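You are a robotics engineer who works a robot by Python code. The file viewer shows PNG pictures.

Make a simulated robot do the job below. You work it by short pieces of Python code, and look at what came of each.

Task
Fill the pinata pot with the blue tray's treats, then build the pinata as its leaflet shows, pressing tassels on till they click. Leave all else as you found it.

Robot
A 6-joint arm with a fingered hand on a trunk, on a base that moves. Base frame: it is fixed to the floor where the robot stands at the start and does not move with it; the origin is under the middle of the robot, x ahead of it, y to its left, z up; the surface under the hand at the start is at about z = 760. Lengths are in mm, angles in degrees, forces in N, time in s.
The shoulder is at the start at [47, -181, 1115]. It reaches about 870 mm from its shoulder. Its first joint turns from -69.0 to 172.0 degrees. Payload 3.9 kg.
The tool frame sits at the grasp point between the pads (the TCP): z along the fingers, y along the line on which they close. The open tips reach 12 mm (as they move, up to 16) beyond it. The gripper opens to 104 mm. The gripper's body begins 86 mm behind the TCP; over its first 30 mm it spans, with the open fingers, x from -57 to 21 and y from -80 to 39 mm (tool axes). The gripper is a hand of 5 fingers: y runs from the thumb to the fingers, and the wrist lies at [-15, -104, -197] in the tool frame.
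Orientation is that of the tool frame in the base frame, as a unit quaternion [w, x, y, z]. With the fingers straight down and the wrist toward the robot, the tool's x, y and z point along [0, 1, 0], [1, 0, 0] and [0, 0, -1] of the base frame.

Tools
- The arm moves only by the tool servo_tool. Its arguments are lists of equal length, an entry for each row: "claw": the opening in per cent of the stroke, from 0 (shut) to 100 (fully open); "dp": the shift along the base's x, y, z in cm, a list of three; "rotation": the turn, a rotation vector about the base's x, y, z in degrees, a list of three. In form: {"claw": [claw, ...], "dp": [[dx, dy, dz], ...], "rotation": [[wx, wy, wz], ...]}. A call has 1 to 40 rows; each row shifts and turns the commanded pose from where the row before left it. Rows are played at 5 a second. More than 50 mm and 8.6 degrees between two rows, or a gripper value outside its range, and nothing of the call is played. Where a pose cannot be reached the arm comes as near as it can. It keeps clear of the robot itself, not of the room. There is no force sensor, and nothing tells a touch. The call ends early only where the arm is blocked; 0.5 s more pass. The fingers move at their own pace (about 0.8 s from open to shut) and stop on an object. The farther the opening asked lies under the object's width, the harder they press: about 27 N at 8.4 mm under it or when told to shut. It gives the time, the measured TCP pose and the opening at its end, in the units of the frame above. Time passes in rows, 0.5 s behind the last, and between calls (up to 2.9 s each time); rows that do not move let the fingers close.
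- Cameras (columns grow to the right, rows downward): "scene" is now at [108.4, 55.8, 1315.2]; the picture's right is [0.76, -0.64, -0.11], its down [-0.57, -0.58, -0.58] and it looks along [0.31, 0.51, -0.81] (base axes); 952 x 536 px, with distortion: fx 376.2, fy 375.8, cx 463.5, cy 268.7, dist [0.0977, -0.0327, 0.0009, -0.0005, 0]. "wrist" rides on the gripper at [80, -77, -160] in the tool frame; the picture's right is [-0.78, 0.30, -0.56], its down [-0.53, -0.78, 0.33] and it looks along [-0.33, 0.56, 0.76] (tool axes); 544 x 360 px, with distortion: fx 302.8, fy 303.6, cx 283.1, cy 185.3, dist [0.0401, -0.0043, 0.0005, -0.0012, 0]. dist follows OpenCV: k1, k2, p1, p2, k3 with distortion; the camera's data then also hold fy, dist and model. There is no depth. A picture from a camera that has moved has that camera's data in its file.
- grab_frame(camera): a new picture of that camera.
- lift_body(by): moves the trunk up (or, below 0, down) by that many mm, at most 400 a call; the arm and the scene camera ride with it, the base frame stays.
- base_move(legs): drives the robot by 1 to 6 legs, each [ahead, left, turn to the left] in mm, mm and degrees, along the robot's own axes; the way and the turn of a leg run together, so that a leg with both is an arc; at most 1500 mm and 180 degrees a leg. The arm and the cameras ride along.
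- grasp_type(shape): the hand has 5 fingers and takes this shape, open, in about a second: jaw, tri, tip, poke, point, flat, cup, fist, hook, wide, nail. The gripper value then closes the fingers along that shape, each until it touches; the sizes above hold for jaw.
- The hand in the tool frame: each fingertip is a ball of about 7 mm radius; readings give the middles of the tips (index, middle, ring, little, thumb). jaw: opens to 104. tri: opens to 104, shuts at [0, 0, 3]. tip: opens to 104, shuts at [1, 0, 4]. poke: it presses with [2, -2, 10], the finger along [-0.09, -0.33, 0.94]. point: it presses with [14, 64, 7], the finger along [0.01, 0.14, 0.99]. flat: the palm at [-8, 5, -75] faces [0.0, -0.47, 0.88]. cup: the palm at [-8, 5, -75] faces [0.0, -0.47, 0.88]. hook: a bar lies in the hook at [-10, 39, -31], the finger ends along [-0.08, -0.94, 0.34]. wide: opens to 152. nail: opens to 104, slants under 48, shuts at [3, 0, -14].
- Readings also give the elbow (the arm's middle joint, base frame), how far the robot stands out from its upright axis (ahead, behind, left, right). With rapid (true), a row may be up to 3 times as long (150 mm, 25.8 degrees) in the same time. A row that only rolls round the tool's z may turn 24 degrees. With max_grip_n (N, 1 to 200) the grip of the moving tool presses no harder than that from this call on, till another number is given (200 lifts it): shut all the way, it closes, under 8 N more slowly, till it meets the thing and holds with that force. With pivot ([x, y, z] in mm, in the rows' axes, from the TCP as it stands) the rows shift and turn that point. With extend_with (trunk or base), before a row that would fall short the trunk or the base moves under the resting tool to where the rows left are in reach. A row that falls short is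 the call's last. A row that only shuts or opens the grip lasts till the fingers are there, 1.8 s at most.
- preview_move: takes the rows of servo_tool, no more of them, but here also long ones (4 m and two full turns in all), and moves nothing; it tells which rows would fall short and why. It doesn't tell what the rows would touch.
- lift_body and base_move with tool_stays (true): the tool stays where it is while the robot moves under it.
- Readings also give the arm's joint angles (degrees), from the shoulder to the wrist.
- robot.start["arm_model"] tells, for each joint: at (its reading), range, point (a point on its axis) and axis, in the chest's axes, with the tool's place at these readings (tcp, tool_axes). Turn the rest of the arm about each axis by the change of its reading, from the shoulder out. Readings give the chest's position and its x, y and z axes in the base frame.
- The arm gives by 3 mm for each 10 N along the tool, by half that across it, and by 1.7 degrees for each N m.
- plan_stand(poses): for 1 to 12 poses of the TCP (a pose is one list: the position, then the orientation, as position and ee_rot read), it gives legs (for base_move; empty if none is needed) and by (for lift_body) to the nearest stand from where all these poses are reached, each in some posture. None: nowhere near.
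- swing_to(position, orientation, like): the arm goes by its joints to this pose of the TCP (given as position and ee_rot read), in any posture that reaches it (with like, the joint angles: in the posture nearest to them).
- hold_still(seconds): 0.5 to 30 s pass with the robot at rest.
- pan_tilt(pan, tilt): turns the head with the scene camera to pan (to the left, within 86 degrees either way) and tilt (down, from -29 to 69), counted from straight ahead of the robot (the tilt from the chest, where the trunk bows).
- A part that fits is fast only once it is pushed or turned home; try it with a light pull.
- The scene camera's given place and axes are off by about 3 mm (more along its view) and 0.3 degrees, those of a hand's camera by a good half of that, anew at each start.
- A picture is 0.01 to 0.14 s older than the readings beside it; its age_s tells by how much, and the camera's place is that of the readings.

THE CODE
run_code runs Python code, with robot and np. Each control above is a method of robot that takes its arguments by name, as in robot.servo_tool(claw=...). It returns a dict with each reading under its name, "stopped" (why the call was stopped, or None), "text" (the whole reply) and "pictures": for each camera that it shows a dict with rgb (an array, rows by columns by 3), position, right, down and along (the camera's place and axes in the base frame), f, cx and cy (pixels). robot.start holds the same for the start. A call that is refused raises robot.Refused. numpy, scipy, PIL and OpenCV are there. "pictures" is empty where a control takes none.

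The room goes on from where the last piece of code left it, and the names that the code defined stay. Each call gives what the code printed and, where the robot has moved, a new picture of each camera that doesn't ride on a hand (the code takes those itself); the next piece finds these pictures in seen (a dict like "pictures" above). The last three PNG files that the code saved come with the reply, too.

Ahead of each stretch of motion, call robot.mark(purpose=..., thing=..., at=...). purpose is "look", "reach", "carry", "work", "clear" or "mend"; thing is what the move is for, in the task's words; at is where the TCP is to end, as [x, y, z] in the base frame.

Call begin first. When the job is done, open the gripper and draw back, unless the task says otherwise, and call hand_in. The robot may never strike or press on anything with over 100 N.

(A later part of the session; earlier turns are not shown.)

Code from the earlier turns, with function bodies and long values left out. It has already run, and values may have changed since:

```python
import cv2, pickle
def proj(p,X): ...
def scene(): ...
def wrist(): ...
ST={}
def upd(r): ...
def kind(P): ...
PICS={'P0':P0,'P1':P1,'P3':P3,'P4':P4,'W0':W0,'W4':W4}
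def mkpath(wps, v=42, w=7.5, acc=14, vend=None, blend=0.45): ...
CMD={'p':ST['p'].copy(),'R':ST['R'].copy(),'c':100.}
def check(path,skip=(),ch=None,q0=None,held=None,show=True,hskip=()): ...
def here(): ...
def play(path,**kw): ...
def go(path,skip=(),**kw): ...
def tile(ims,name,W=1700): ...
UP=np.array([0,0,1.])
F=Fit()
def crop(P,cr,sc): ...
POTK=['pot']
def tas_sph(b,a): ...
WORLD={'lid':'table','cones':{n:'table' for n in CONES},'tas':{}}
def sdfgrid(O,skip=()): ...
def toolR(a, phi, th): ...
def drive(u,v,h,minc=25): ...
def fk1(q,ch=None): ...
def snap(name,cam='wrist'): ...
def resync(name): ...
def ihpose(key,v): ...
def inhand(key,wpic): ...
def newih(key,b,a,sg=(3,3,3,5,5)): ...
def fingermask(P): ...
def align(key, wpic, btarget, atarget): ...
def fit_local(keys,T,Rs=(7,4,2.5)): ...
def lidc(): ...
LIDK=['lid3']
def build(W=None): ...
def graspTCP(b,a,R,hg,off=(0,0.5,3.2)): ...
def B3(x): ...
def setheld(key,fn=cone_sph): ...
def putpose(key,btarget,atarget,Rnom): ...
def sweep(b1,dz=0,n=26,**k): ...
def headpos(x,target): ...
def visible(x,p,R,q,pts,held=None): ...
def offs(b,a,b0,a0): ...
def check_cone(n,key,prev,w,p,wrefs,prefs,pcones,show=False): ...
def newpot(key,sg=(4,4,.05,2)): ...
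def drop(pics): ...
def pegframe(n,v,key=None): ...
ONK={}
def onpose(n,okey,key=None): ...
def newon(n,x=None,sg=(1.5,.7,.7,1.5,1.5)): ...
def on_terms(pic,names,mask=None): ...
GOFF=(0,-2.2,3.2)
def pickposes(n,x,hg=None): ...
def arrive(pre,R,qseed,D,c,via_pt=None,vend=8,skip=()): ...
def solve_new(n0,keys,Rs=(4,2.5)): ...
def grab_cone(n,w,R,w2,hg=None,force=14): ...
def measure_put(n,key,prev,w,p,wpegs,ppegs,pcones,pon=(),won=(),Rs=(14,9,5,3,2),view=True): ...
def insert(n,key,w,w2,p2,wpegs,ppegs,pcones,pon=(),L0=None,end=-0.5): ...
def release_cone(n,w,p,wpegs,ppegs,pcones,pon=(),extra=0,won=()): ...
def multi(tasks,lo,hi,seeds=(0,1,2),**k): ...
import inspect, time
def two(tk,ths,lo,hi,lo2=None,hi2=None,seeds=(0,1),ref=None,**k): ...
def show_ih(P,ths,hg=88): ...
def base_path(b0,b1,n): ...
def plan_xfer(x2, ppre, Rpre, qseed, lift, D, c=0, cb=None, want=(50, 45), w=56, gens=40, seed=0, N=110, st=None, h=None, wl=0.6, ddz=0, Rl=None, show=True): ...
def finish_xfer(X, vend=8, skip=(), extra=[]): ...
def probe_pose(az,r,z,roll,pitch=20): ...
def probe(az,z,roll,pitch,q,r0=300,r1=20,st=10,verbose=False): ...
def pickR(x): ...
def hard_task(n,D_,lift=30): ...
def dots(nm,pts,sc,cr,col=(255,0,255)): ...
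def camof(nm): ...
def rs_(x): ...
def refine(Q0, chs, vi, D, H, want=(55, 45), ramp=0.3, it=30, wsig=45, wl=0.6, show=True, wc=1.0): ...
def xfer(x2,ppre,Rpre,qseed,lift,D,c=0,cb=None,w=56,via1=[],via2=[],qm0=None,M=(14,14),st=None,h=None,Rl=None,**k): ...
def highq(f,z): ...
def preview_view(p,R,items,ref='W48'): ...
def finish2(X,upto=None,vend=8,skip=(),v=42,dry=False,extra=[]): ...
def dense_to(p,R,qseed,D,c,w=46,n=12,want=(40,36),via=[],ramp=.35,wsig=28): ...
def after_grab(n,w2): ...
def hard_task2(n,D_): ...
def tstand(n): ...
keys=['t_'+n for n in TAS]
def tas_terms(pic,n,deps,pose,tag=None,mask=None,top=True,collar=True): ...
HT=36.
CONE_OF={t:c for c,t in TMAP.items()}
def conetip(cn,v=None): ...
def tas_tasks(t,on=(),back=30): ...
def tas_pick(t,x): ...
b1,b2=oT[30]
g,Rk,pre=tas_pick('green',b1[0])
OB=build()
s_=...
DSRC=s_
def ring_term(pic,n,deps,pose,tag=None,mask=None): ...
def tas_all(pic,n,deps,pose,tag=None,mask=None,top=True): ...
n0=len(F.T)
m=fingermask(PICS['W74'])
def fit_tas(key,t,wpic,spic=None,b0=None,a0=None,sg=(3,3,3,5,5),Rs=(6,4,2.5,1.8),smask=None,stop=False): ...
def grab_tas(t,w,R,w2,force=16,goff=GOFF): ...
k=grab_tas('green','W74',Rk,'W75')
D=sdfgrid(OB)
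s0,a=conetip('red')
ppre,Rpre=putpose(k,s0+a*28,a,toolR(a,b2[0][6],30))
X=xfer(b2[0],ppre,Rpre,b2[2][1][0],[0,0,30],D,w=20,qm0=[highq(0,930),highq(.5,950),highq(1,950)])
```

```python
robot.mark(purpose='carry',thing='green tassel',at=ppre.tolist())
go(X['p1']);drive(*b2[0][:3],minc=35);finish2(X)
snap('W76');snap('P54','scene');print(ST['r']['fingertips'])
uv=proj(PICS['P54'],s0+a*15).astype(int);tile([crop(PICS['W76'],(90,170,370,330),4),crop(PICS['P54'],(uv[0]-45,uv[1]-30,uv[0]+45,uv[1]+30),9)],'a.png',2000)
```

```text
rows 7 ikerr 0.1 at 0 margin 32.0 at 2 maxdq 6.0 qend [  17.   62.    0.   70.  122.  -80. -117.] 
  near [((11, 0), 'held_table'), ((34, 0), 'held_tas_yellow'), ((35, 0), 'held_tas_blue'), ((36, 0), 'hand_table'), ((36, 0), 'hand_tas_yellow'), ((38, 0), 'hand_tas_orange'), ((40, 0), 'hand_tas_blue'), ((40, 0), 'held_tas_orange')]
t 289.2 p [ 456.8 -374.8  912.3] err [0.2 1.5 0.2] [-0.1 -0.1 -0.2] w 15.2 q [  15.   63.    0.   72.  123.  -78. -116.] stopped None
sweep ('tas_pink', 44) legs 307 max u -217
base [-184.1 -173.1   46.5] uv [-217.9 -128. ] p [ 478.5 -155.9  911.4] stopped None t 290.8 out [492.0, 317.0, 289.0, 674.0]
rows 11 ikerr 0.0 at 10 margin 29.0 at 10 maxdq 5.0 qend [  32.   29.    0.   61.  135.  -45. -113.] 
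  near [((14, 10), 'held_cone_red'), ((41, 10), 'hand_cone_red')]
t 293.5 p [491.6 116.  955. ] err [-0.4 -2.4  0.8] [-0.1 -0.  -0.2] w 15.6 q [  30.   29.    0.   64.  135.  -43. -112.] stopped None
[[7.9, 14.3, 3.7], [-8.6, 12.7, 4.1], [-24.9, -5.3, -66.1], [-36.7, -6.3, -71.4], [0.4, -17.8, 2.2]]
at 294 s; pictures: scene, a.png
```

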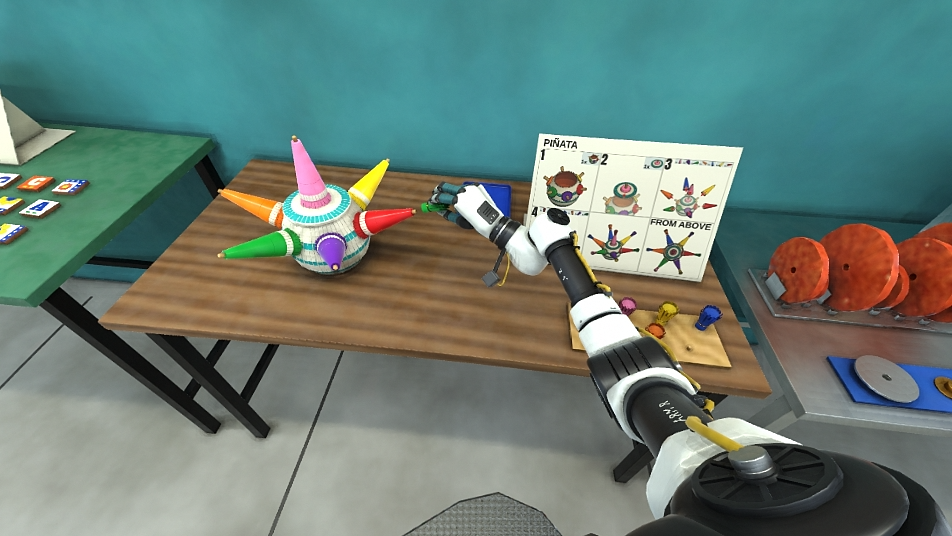

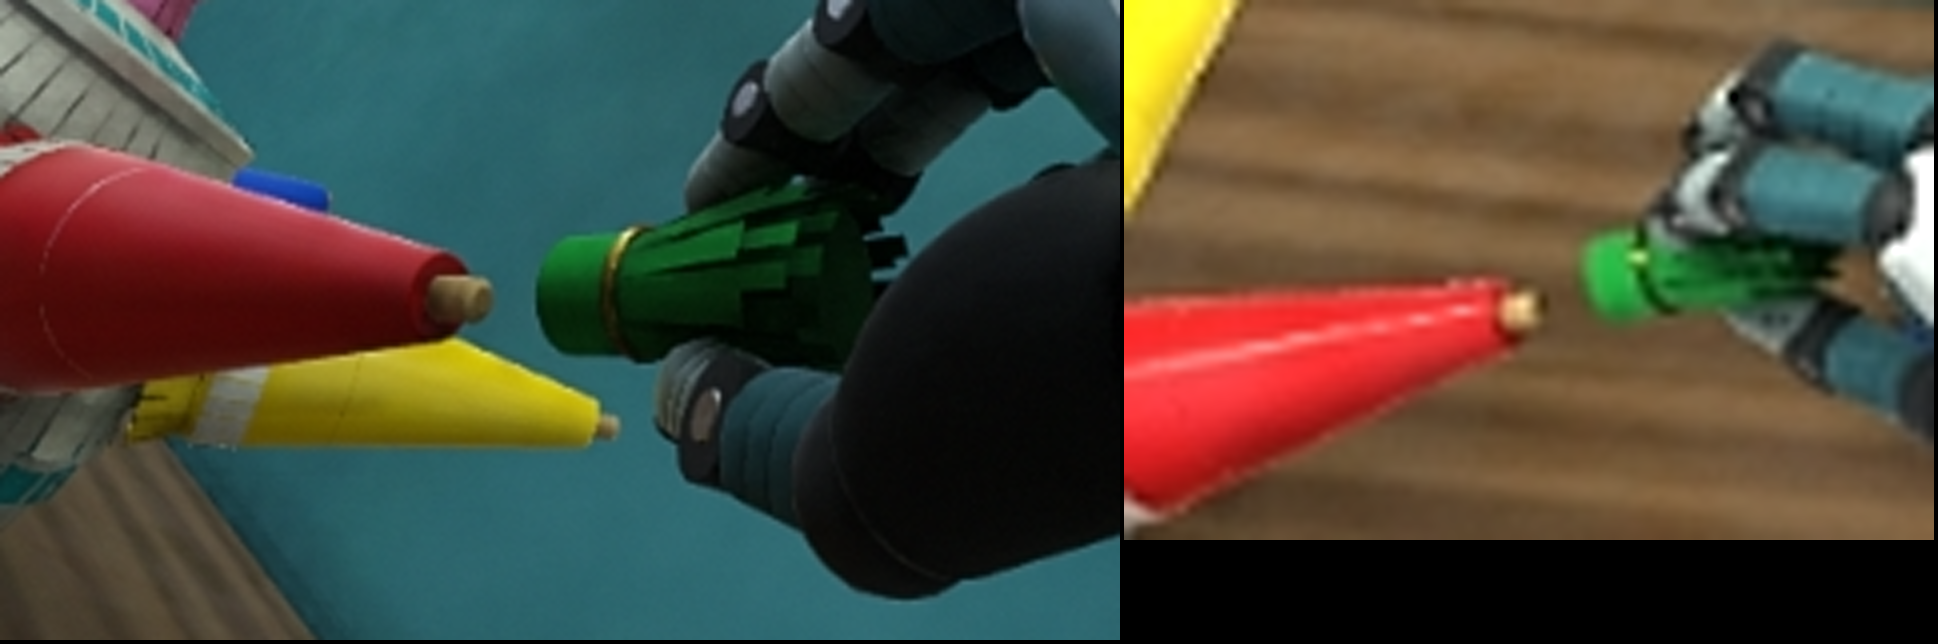

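```python
def tas_view(t,w,p,key,name='a.png'):
    b,a=inhand(key,w)(F.v);uv=proj(F.cam(p),b).astype(int)
    tile([F.view(w,['held','on_'+CONE_OF[t]],4,crop=(90,170,370,330)),F.view(p,['held','on_'+CONE_OF[t]],9,crop=(max(0,uv[0]-45),max(0,uv[1]-35),uv[0]+45,uv[1]+35))],name,2000)
def measure_tas(t,key,prev,w,p,pon=(),won=(),sg=(3,3,3,5,5),Rs=(6,4,2.5,1.8),fresh=False,use_scene=True,scone=True):
    cn=CONE_OF[t];n0=len(F.T);free=[w,p]
    if fresh: newpot('pot_'+w,(1.5,1.5,.05,.5));free+=[POTK[0],newon(cn,sg=(3,.7,.7,1.5,1.5))]
    on_terms(w,[cn]+list(won),fingermask(PICS[w]));on_terms(p,([cn] if scone else [])+list(pon));solve_new(n0,free,(4,2.5))
    fit_tas(key,t,w,p if use_scene else None,*ihpose(prev,F.v),sg=sg,Rs=Rs);F.detect(1.8,F.T[n0:]);F.solve(3,free+[key,ONK[cn]],F.T);F.show(w,p,POTK[0],ONK[cn]);setheld(key,tas_sph)
    b,a=ihpose(key,F.v);print('   in hand',b,np.degrees(np.arctan2(-a[0],-a[2])).round(1),np.degrees(np.arcsin(a[1])).round(1),'sd',F.sd(key).round(2).tolist())
    print(offs(*inhand(key,w)(F.v),*conetip(cn)));tas_view(t,w,p,key)
measure_tas('green','ih_W76',k,'W76','P54',['pink','yellow','orange','green'],['yellow'])
```

```text
ih_W76 base [16.2 -4.  33.9] tilt 24.6 4.0 axis at pads [ 1.7 -1.6  2.3] sd [0.26, 0.25, 0.56, 1.12, 1.13]
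W76 [-0.0, -1.07, -0.09, -0.01, -0.01, -0.08] +- [0.39, 0.34, 0.42, 0.05, 0.06, 0.07]
P54 [-0.19, -0.21, 0.11, -0.0, 0.02, 0.02] +- [0.49, 0.49, 0.5, 0.03, 0.03, 0.04]
pot_W73 [437.34, 379.13, 829.61, 222.22] +- 
on_red0 [1.94, -0.72, -0.06, 1.06, 0.03] +- [0.26, 0.27, 0.12, 0.24, 0.1]
   in hand [16.2 -4.1 33.7] 24.6 3.9 sd [0.29, 0.28, 0.68, 1.09, 1.13]
along 29.9 side -1.8 vert -1.6 | tilt side 4.9 vert 1.4
at 294 s; pictures: a.png
```

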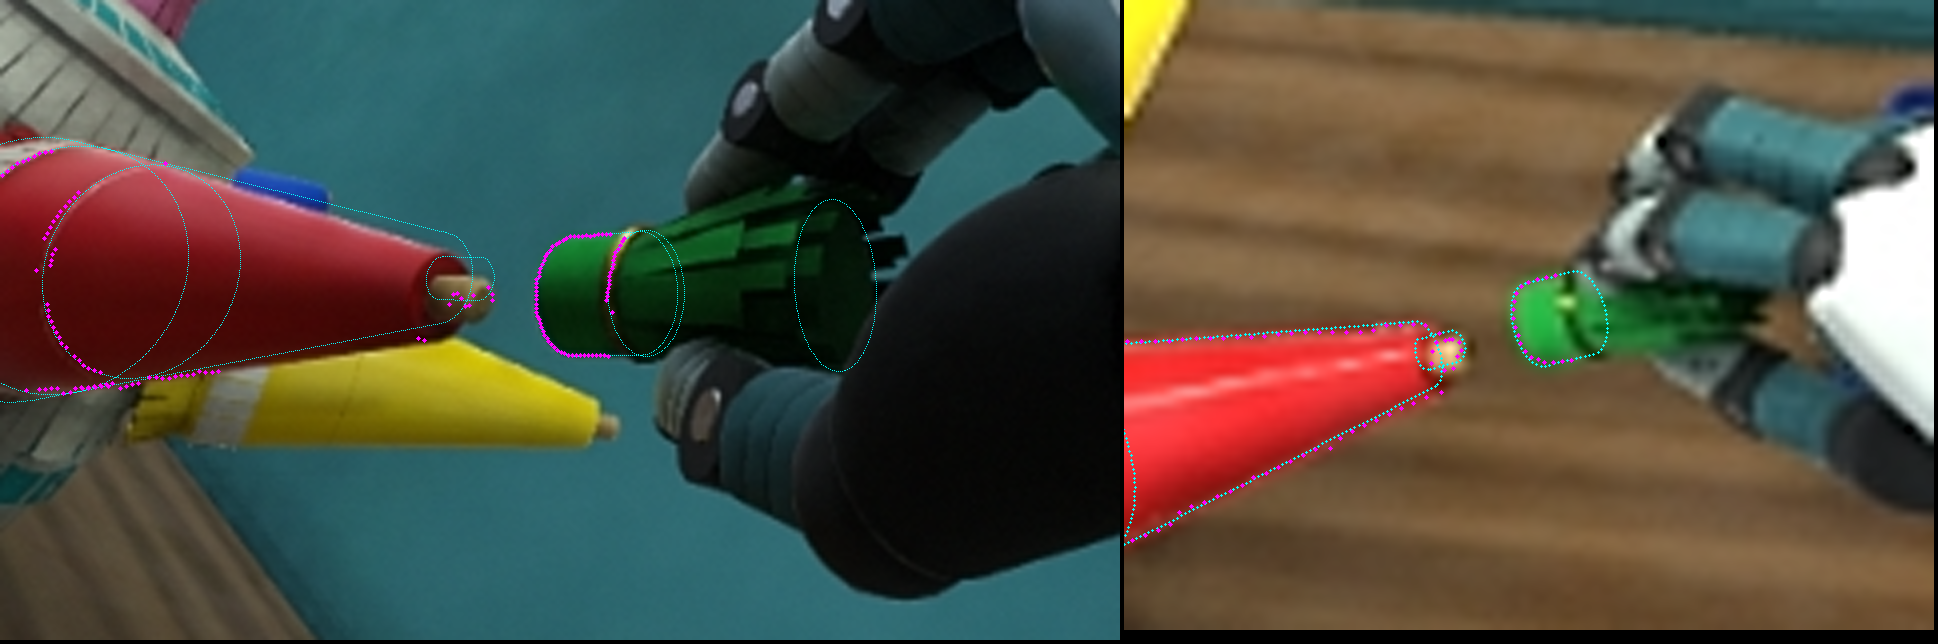

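```python
def measure_tas(t,key,prev,w,p,pon=(),won=(),sg=(3,3,3,5,5),Rs=(6,4,2.5,1.8),fresh=True,use_scene=True,scone=True,Rc=(9,6,4,2.5),psg=(1,1,.05,.3),csg=(1,.7,.7,1.5,1.5)):
    cn=CONE_OF[t];n0=len(F.T);free=[w,p];F.v[w][:]=0;F.v[p][:]=0
    if fresh: newpot('pot_'+w,psg);free+=[POTK[0],newon(cn,sg=csg)]
    if fresh and cn=='pink': F.par('lid_'+w,lidc(),(1,1,.3));LIDK[0]='lid_'+w;free+=[LIDK[0]]
    on_terms(w,[cn]+list(won),fingermask(PICS[w]));on_terms(p,([cn] if scone else [])+list(pon));solve_new(n0,free,Rc)
    fit_tas(key,t,w,p if use_scene else None,*ihpose(prev,F.v),sg=sg,Rs=Rs);F.detect(1.8,F.T[n0:]);F.solve(3,free+[key],F.T[n0:]);F.show(w,p,POTK[0],ONK[cn]);setheld(key,tas_sph)
    b,a=ihpose(key,F.v);print('   in hand',b,np.degrees(np.arctan2(-a[0],-a[2])).round(1),np.degrees(np.arcsin(a[1])).round(1),'sd',F.sd(key).round(2).tolist(),'tip',conetip(cn)[0])
    print(offs(*inhand(key,w)(F.v),*conetip(cn)));tas_view(t,w,p,key)
drop(['W76','P54']);F.solve(2)
measure_tas('green','ih_W76','ih_W76','W76','P54',['pink','yellow','orange','green'],['yellow'])
F.show(*ONK.values())
tile([F.view('W76',None,3),F.view('P54',None,4)],'b.png',2000)
```

```text
ih_W76 base [16.4 -4.3 33.2] tilt 24.6 4.0 axis at pads [ 2.2 -1.9  2.1] sd [0.25, 0.23, 0.54, 1.11, 1.08]
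W76 [0.2, -0.52, 0.2, -0.06, 0.0, -0.05] +- [0.41, 0.43, 0.48, 0.06, 0.06, 0.08]
P54 [-0.09, 0.02, 0.09, 0.01, 0.04, -0.04] +- [0.51, 0.49, 0.52, 0.04, 0.04, 0.06]
pot_W76 [437.43, 379.15, 829.61, 222.24] +- [0.42, 0.44, 0.05, 0.11]
on_red1 [2.04, -1.55, -0.56, 2.42, -0.18] +- [0.46, 0.39, 0.25, 0.25, 0.19]
   in hand [16.4 -4.3 33.2] 24.6 4.2 sd [0.3, 0.29, 0.71, 1.14, 1.08] tip [478.2 175.  925.7]
along 30.0 side -4.4 vert -0.8 | tilt side 3.6 vert 1.9
on_orange0 [2.41, 0.61, -1.09, -0.19, 0.23] +- 
on_yellow0 [2.3, -0.56, -0.72, 0.08, -0.12] +- 
on_blue0 [1.76, 0.16, -0.53, -0.16, -0.35] +- 
on_purple0 [2.55, 0.94, -0.42, -0.22, -0.72] +- 
on_green0 [1.63, 0.98, -0.78, -0.47, 0.28] +- 
on_pink0 [2.35, 0.17, -0.26, 0.61, 0.64] +- 
on_red1 [2.04, -1.55, -0.56, 2.42, -0.18] +- [0.46, 0.39, 0.25, 0.25, 0.19]
at 294 s; pictures: a.png, b.png
```

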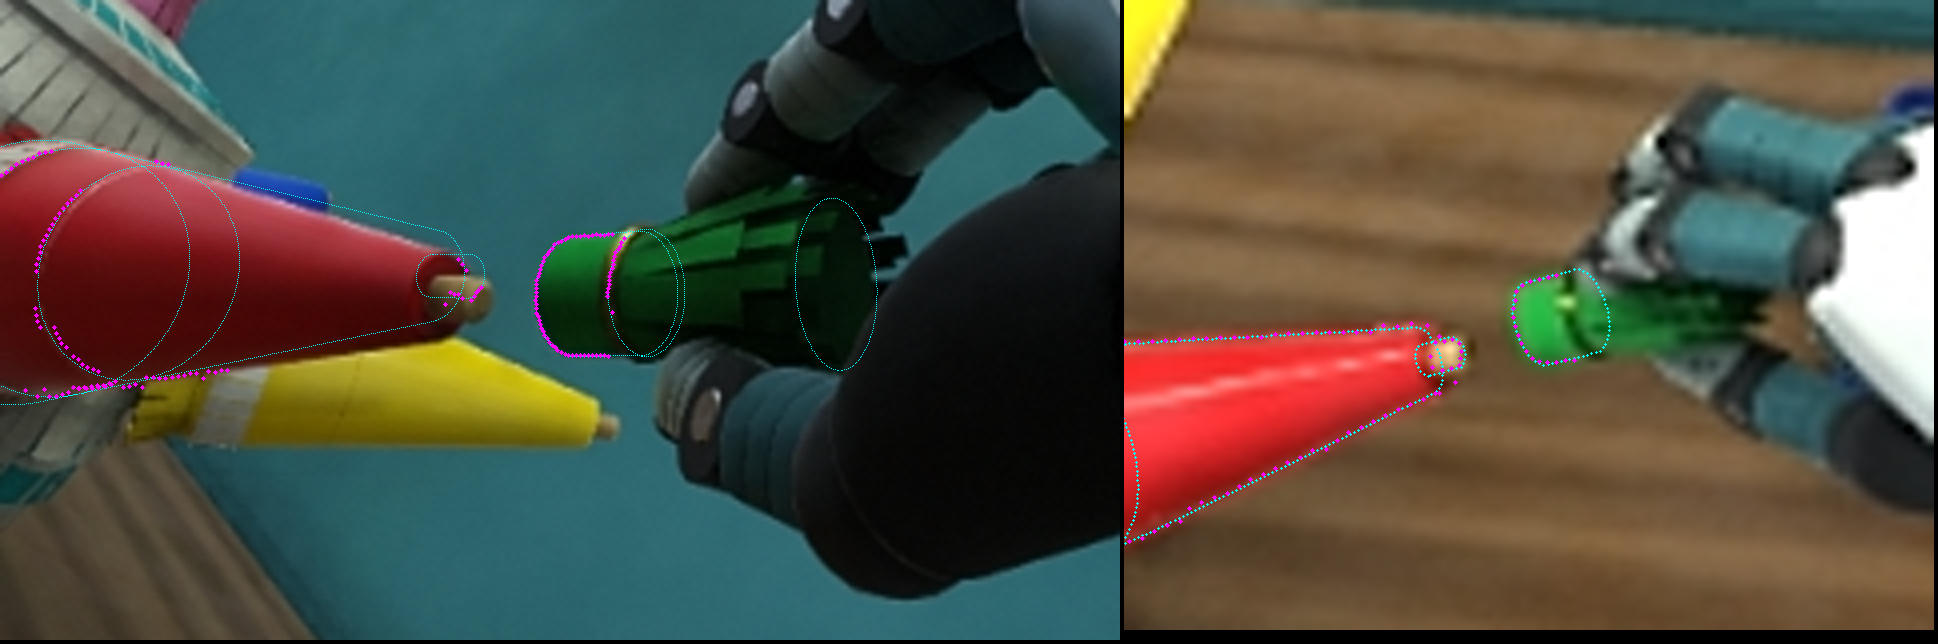

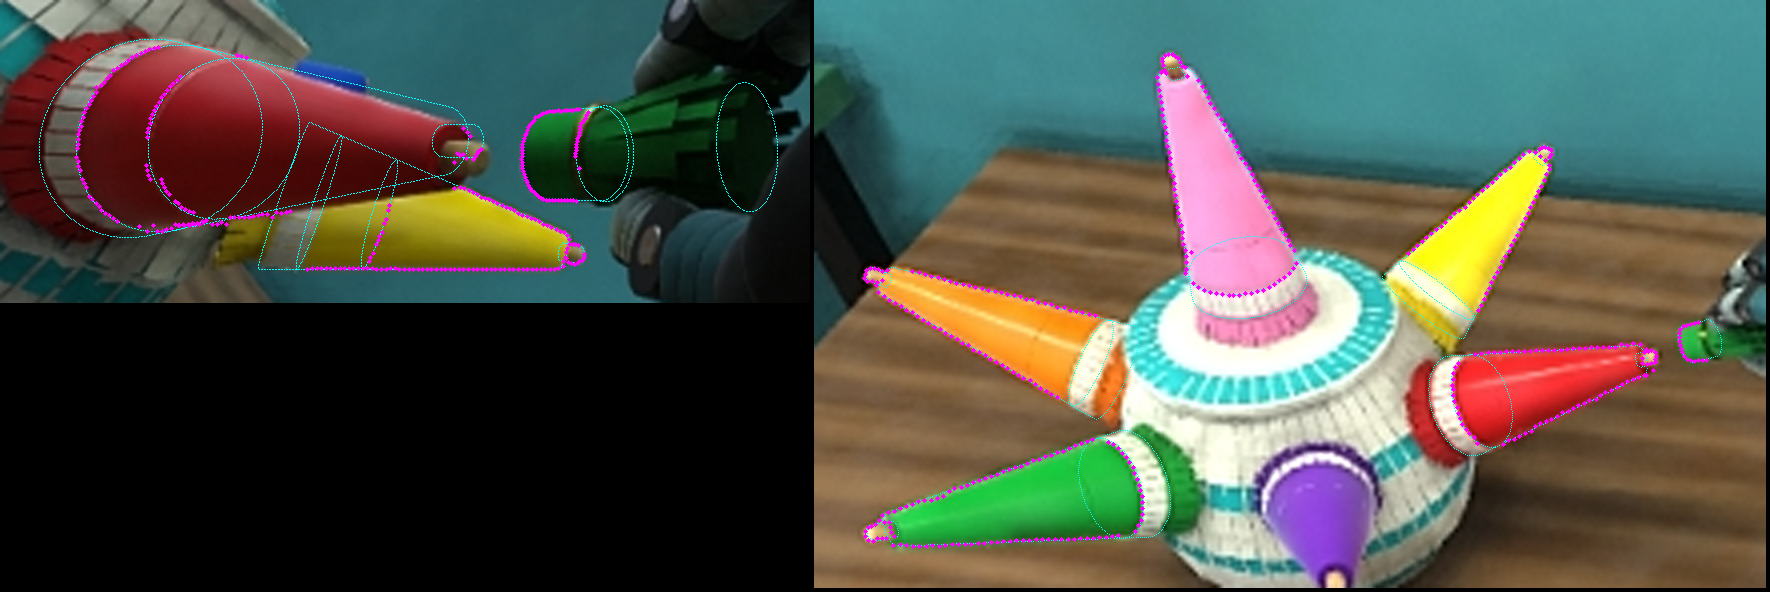

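```python
def solve_new(n0,keys,Rs=(4,2.5)):
    T=F.T[n0:]
    for R_ in Rs: F.detect(R_,T);F.solve(3,keys,T,cs=max(.7,R_*.6-.8))
def fit_local(keys,T,Rs=(7,4,2.5)):
    for R_ in Rs: F.detect(R_,T);F.solve(3,keys,T,cs=max(.7,R_*.6-.8))
drop(['W76','P54']);ONK['red']='on_red0';POTK[0]='pot_W73';F.v['on_red0'][:]=[2,0,-.6,0,0]
measure_tas('green','ih_W76','ih_W76','W76','P54',['pink','yellow','orange','green'],['yellow'],Rc=(9,7,5,4,2.5))
```

```text
ih_W76 base [16.1 -4.  34. ] tilt 24.5 4.0 axis at pads [ 1.7 -1.5  2.3] sd [0.26, 0.24, 0.55, 1.13, 1.08]
W76 [0.12, -0.46, -0.24, -0.09, 0.01, -0.01] +- [0.41, 0.43, 0.48, 0.06, 0.06, 0.08]
P54 [-0.1, -0.1, 0.1, -0.0, 0.04, -0.02] +- [0.51, 0.49, 0.52, 0.04, 0.04, 0.06]
pot_W76 [437.63, 379.52, 829.61, 222.22] +- [0.42, 0.44, 0.05, 0.11]
on_red2 [2.09, -0.74, -0.01, 0.13, -1.41] +- [0.45, 0.38, 0.24, 0.22, 0.15]
   in hand [16.2 -4.  34. ] 24.6 4.1 sd [0.3, 0.3, 0.72, 1.18, 1.09] tip [482.4 175.3 923.9]
along 30.0 side 0.7 vert 1.7 | tilt side 5.9 vert 3.0
at 294 s; pictures: a.png
```

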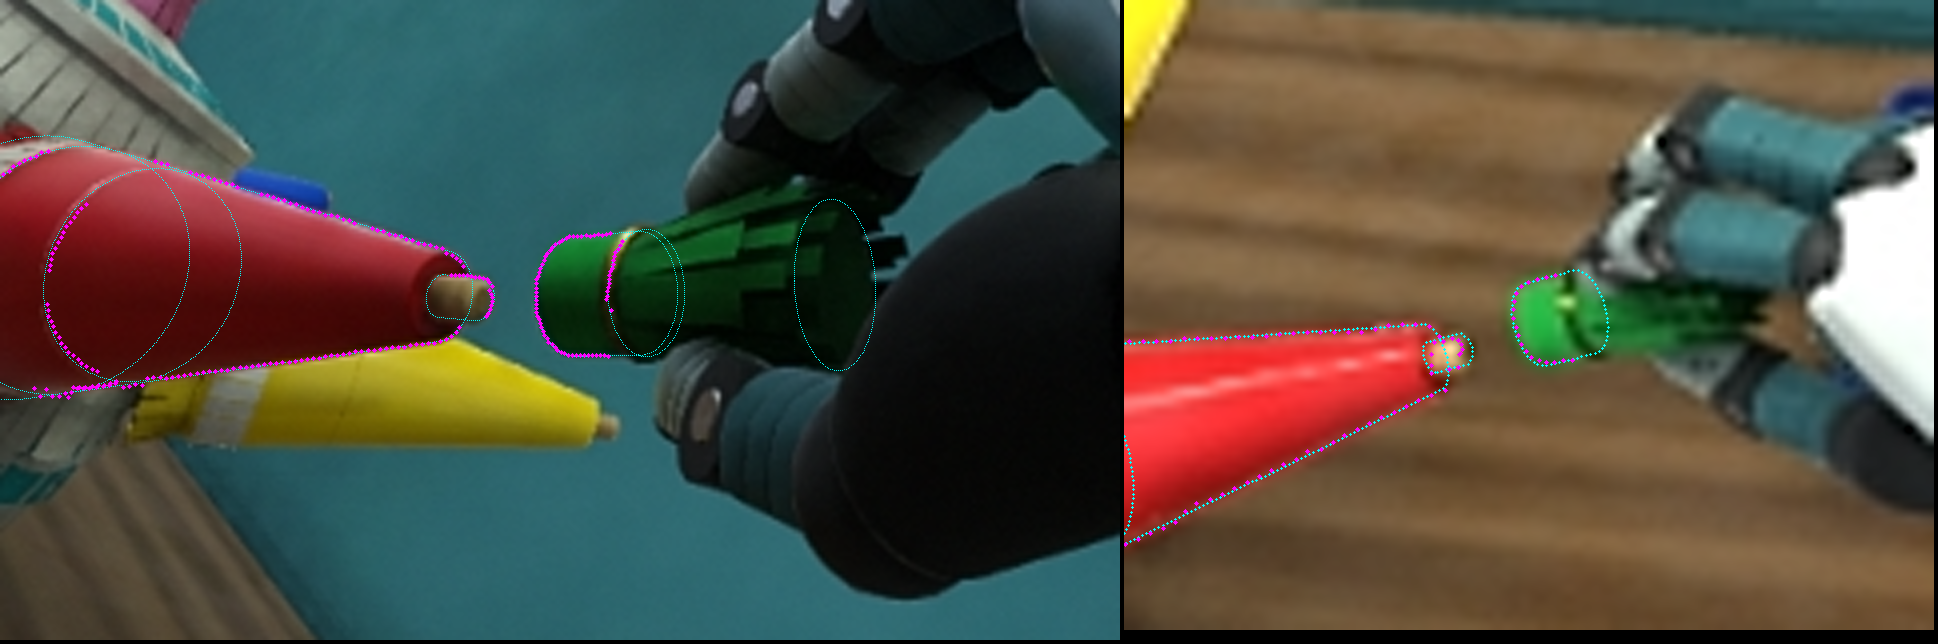

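```python
def tline(t,key,w,Ls,c=0,off=np.zeros(3)):
    s0,a=conetip(CONE_OF[t]);return [(*align(key,w,s0+a*L+off,a),c) for L in Ls]
resync('W76');go(tline('green','ih_W76','W76',[24,18,15,14.5]),('cone_red',))
snap('W77');snap('P55','scene');print(ST['r']['fingertips'])
measure_tas('green','ih_W77','ih_W76','W77','P55',['pink','yellow','orange','green'],['yellow'],fresh=False,Rc=(4,2.5),Rs=(4,2.5,1.8),sg=(2,2,2,3,3))
```

```text
true tcp [491.  115.9 955.6] cmd [492.  118.4 954.2] [-0.1 -0.1 -0.2]
rows 4 ikerr 0.0 at 2 margin 27.0 at 0 maxdq 17.0 qend [  40.   27.    0.   45.  136.  -57. -115.] 
  near []
t 294.6 p [493.6 130.7 944.8] err [ 0.7  1.7 -1.3] [ 0.2 -0.1 -0.1] w 15.5 q [  39.   27.    0.   47.  136.  -56. -115.] stopped None
[[7.9, 14.3, 3.7], [-8.6, 12.7, 4.1], [-24.9, -5.3, -66.1], [-36.7, -6.3, -71.4], [0.4, -17.8, 2.2]]
ih_W77 base [14.8 -3.8 31.6] tilt 24.5 3.6 axis at pads [ 1.5 -1.7  2.4] sd [0.27, 0.25, 0.54, 1.24, 1.06]
W77 [-0.7, -0.69, -0.63, -0.09, 0.13, -0.05] +- [0.38, 0.22, 0.43, 0.04, 0.06, 0.07]
P55 [-0.12, -0.11, 0.18, -0.01, 0.04, -0.02] +- [0.49, 0.48, 0.5, 0.03, 0.03, 0.04]
pot_W76 [437.63, 379.52, 829.61, 222.22] +- 
on_red2 [2.09, -0.74, -0.01, 0.13, -1.41] +- 
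   in hand [14.7 -3.6 32.1] 24.7 3.6 sd [0.3, 0.28, 0.65, 1.25, 1.07] tip [482.4 175.3 923.9]
along 14.4 side -0.2 vert -0.0 | tilt side -0.0 vert -0.6
at 295 s; pictures: scene, a.png
```

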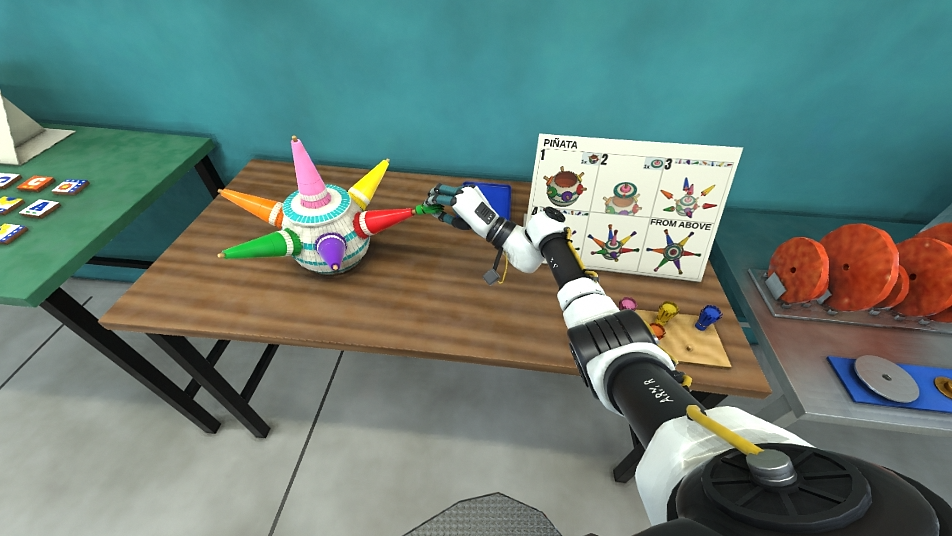

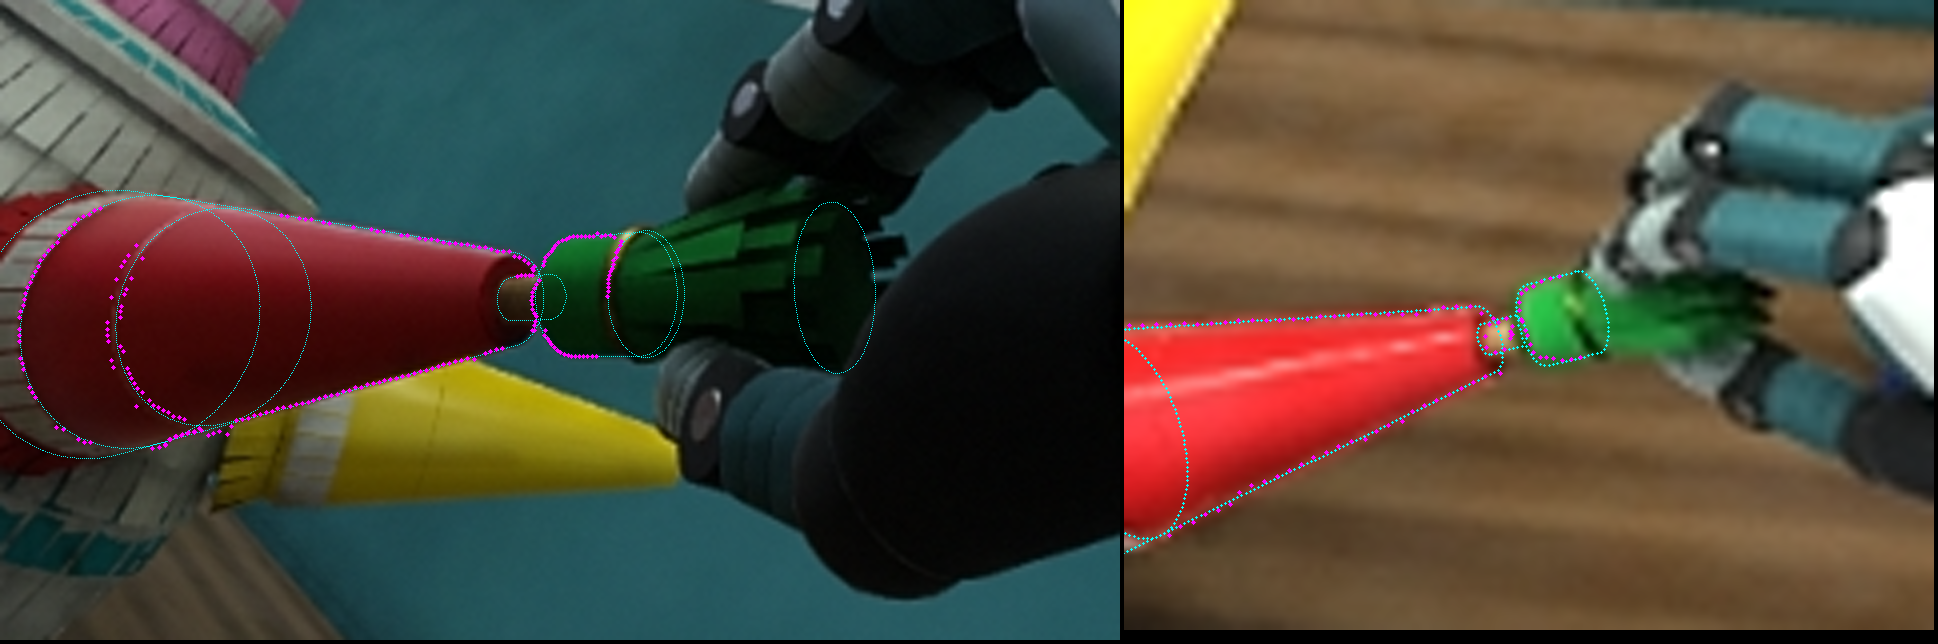

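```python
A,B=wrist(),scene()
for x,y in ((PICS['W77'],A),(PICS['P55'],B)): print(x['position'],y['position'],x['age_s'],y['age_s'],np.abs(x['rgb'].astype(int)-y['rgb']).mean())
print(cv2.phaseCorrelate(PICS['W77']['rgb'][200:300,90:220,0].astype('f4'),A['rgb'][200:300,90:220,0].astype('f4')))
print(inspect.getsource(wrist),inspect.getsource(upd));r_=robot.grab_frame(camera='wrist');print(r_['text'])
```

```text
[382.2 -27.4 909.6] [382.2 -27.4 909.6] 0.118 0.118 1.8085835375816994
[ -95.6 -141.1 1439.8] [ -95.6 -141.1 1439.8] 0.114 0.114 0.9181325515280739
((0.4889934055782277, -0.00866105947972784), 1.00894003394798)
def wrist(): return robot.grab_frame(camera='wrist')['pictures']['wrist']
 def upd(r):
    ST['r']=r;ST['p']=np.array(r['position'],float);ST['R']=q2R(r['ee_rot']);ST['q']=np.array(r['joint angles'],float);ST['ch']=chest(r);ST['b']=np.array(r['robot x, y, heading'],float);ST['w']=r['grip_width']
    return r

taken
at 295 s; pictures: none, as the robot has not moved
```

```python
resync('W77');pth=tline('green','ih_W77','W77',[12.5,10.5,8.5,6,3,0,-2.5,-4])
robot.mark(purpose='work',thing='green tassel',at=pth[-1][0].tolist());go(pth,('cone_red',))
snap('W78');snap('P56','scene');print(ST['r']['fingertips'],'err along',(ST['p']-CMD['p'])@a)
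measure_tas('green','ih_W78','ih_W77','W78','P56',['pink','yellow','orange','green'],[],Rc=(6,4,2.5),Rs=(6,4,2.5,1.8))
tile([crop(PICS['W78'],(130,190,330,300),8)],'b.png')
```

```text
true tcp [492.  130.9 944.7] cmd [492.9 129.  946.1] [ 0.2 -0.2  0. ]
rows 8 ikerr 0.1 at 5 margin 26.0 at 7 maxdq 2.0 qend [  43.   25.    0.   40.  135.  -58. -118.] 
  near []
t 296.4 p [490.1 143.4 939.9] err [ 1.9 -4.2  2.1] [ 0.1  0.  -0.3] w 15.4 q [  41.   25.    0.   44.  135.  -56. -116.] stopped None
[[8.0, 13.0, 3.5], [-8.6, 12.7, 4.1], [-24.9, -5.3, -66.1], [-36.7, -6.3, -71.4], [0.4, -17.8, 2.2]] err along 4.945336262302321
ih_W78 base [15.8 -3.7 31.7] tilt 24.0 3.5 axis at pads [ 2.6 -1.7  1.9] sd [0.27, 0.24, 0.54, 1.08, 1.09]
W78 [0.06, 0.14, -0.19, 0.01, -0.02, 0.0] +- [0.43, 0.46, 0.49, 0.08, 0.08, 0.09]
P56 [-0.13, -0.19, 0.05, -0.0, 0.04, 0.0] +- [0.51, 0.5, 0.52, 0.04, 0.04, 0.07]
pot_W78 [437.38, 379.53, 829.61, 222.18] +- [0.42, 0.44, 0.05, 0.12]
on_red3 [2.27, -0.56, -0.26, -0.54, -0.93] +- [0.6, 0.52, 0.4, 0.3, 0.2]
   in hand [15.8 -3.6 31.8] 24.0 3.6 sd [0.31, 0.31, 0.75, 1.09, 1.09] tip [483.1 175.6 924.7]
along 0.8 side 0.8 vert -0.8 | tilt side 1.6 vert -0.6
at 296 s; pictures: scene, a.png, b.png
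```

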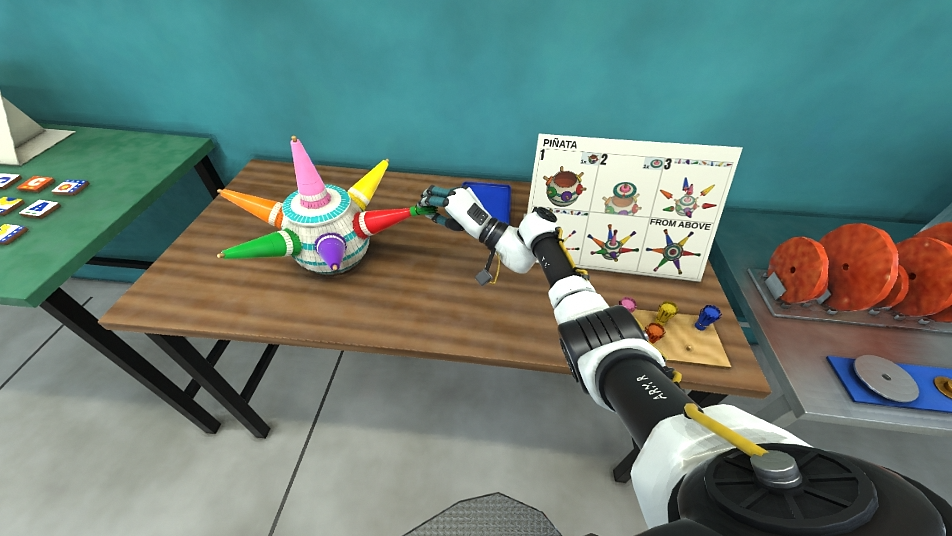

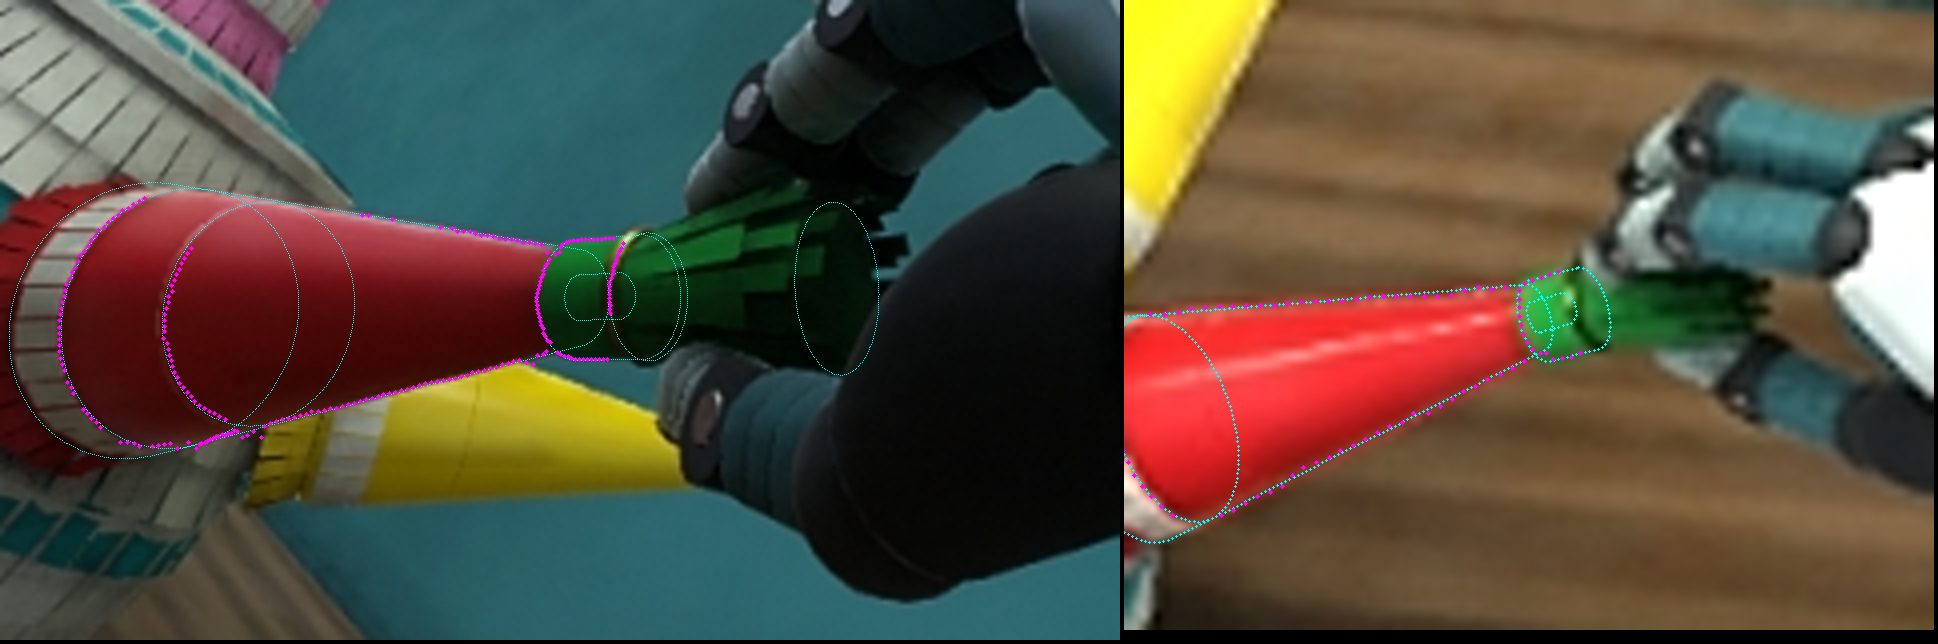

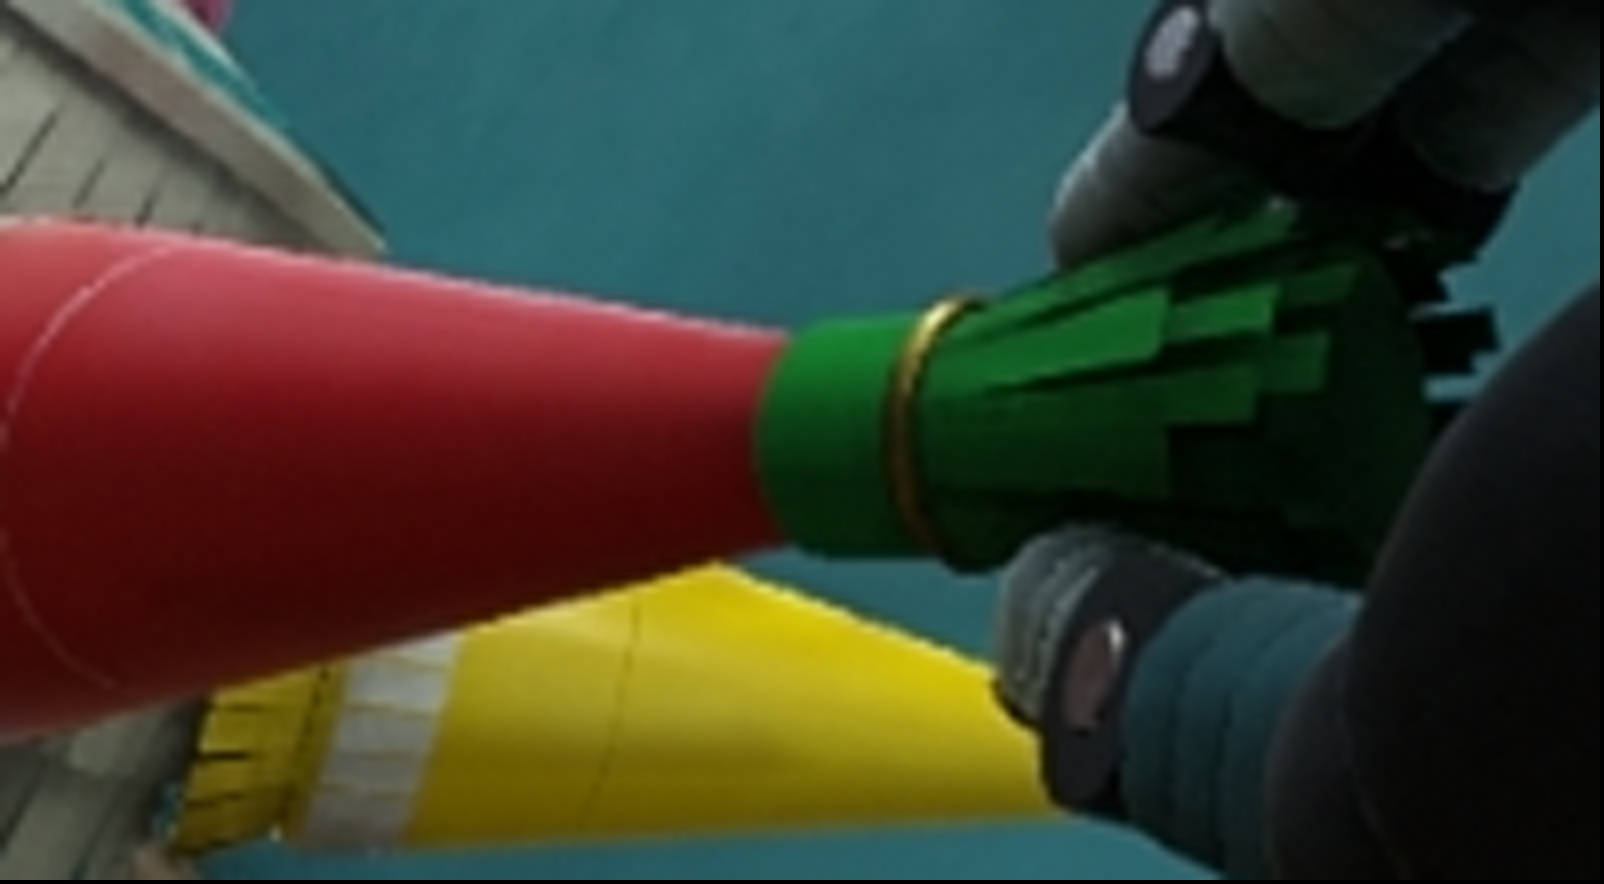

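```python
h=here();s0,a=conetip('red');play([(h[0]+a*5,h[1],0),(h[0]+a*9,h[1],0)])
snap('W79');snap('P57','scene');print('moved along',(ST['p']-PICS['W78']['tcp'][0])@a,'err along',(ST['p']-CMD['p'])@a)
measure_tas('green','ih_W79','ih_W78','W79','P57',['pink','yellow','orange','green'],[],Rc=(7,5,4,2.5),Rs=(6,4,2.5,1.8),csg=(5,.7,.7,1.5,1.5),psg=(.3,.3,.05,.1))
tile([crop(PICS[w],(60,190,330,310),6) for w in ('W78','W79')],'b.png')
```

```text
t 297.2 p [492.  138.7 941. ] err [ 1.9 -0.9 -0.4] [ 0.1  0.  -0.1] w 15.5 q [  40.   26.    0.   46.  135.  -56. -115.] stopped None
moved along 5.017071000917646 err along 0.9780055068610808
ih_W79 base [16.5 -3.5 32.6] tilt 24.4 4.7 axis at pads [ 2.6 -0.8  1.9] sd [0.28, 0.25, 0.55, 1.29, 1.09]
W79 [0.07, -0.37, 0.19, -0.04, 0.0, -0.01] +- [0.43, 0.46, 0.49, 0.08, 0.08, 0.09]
P57 [-0.1, -0.08, 0.06, 0.02, 0.05, -0.03] +- [0.5, 0.5, 0.51, 0.04, 0.04, 0.06]
pot_W79 [437.35, 379.47, 829.61, 222.19] +- [0.24, 0.25, 0.05, 0.07]
on_red4 [5.25, -1.26, -0.24, 0.29, -1.29] +- [0.72, 0.51, 0.4, 0.3, 0.21]
   in hand [16.4 -3.5 32.6] 24.3 4.8 sd [0.32, 0.31, 0.75, 1.25, 1.1] tip [482.7 172.4 925.3]
along 1.7 side -0.6 vert -0.1 | tilt side 0.3 vert 0.9
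at 297 s; pictures: scene, a.png, b.png
```

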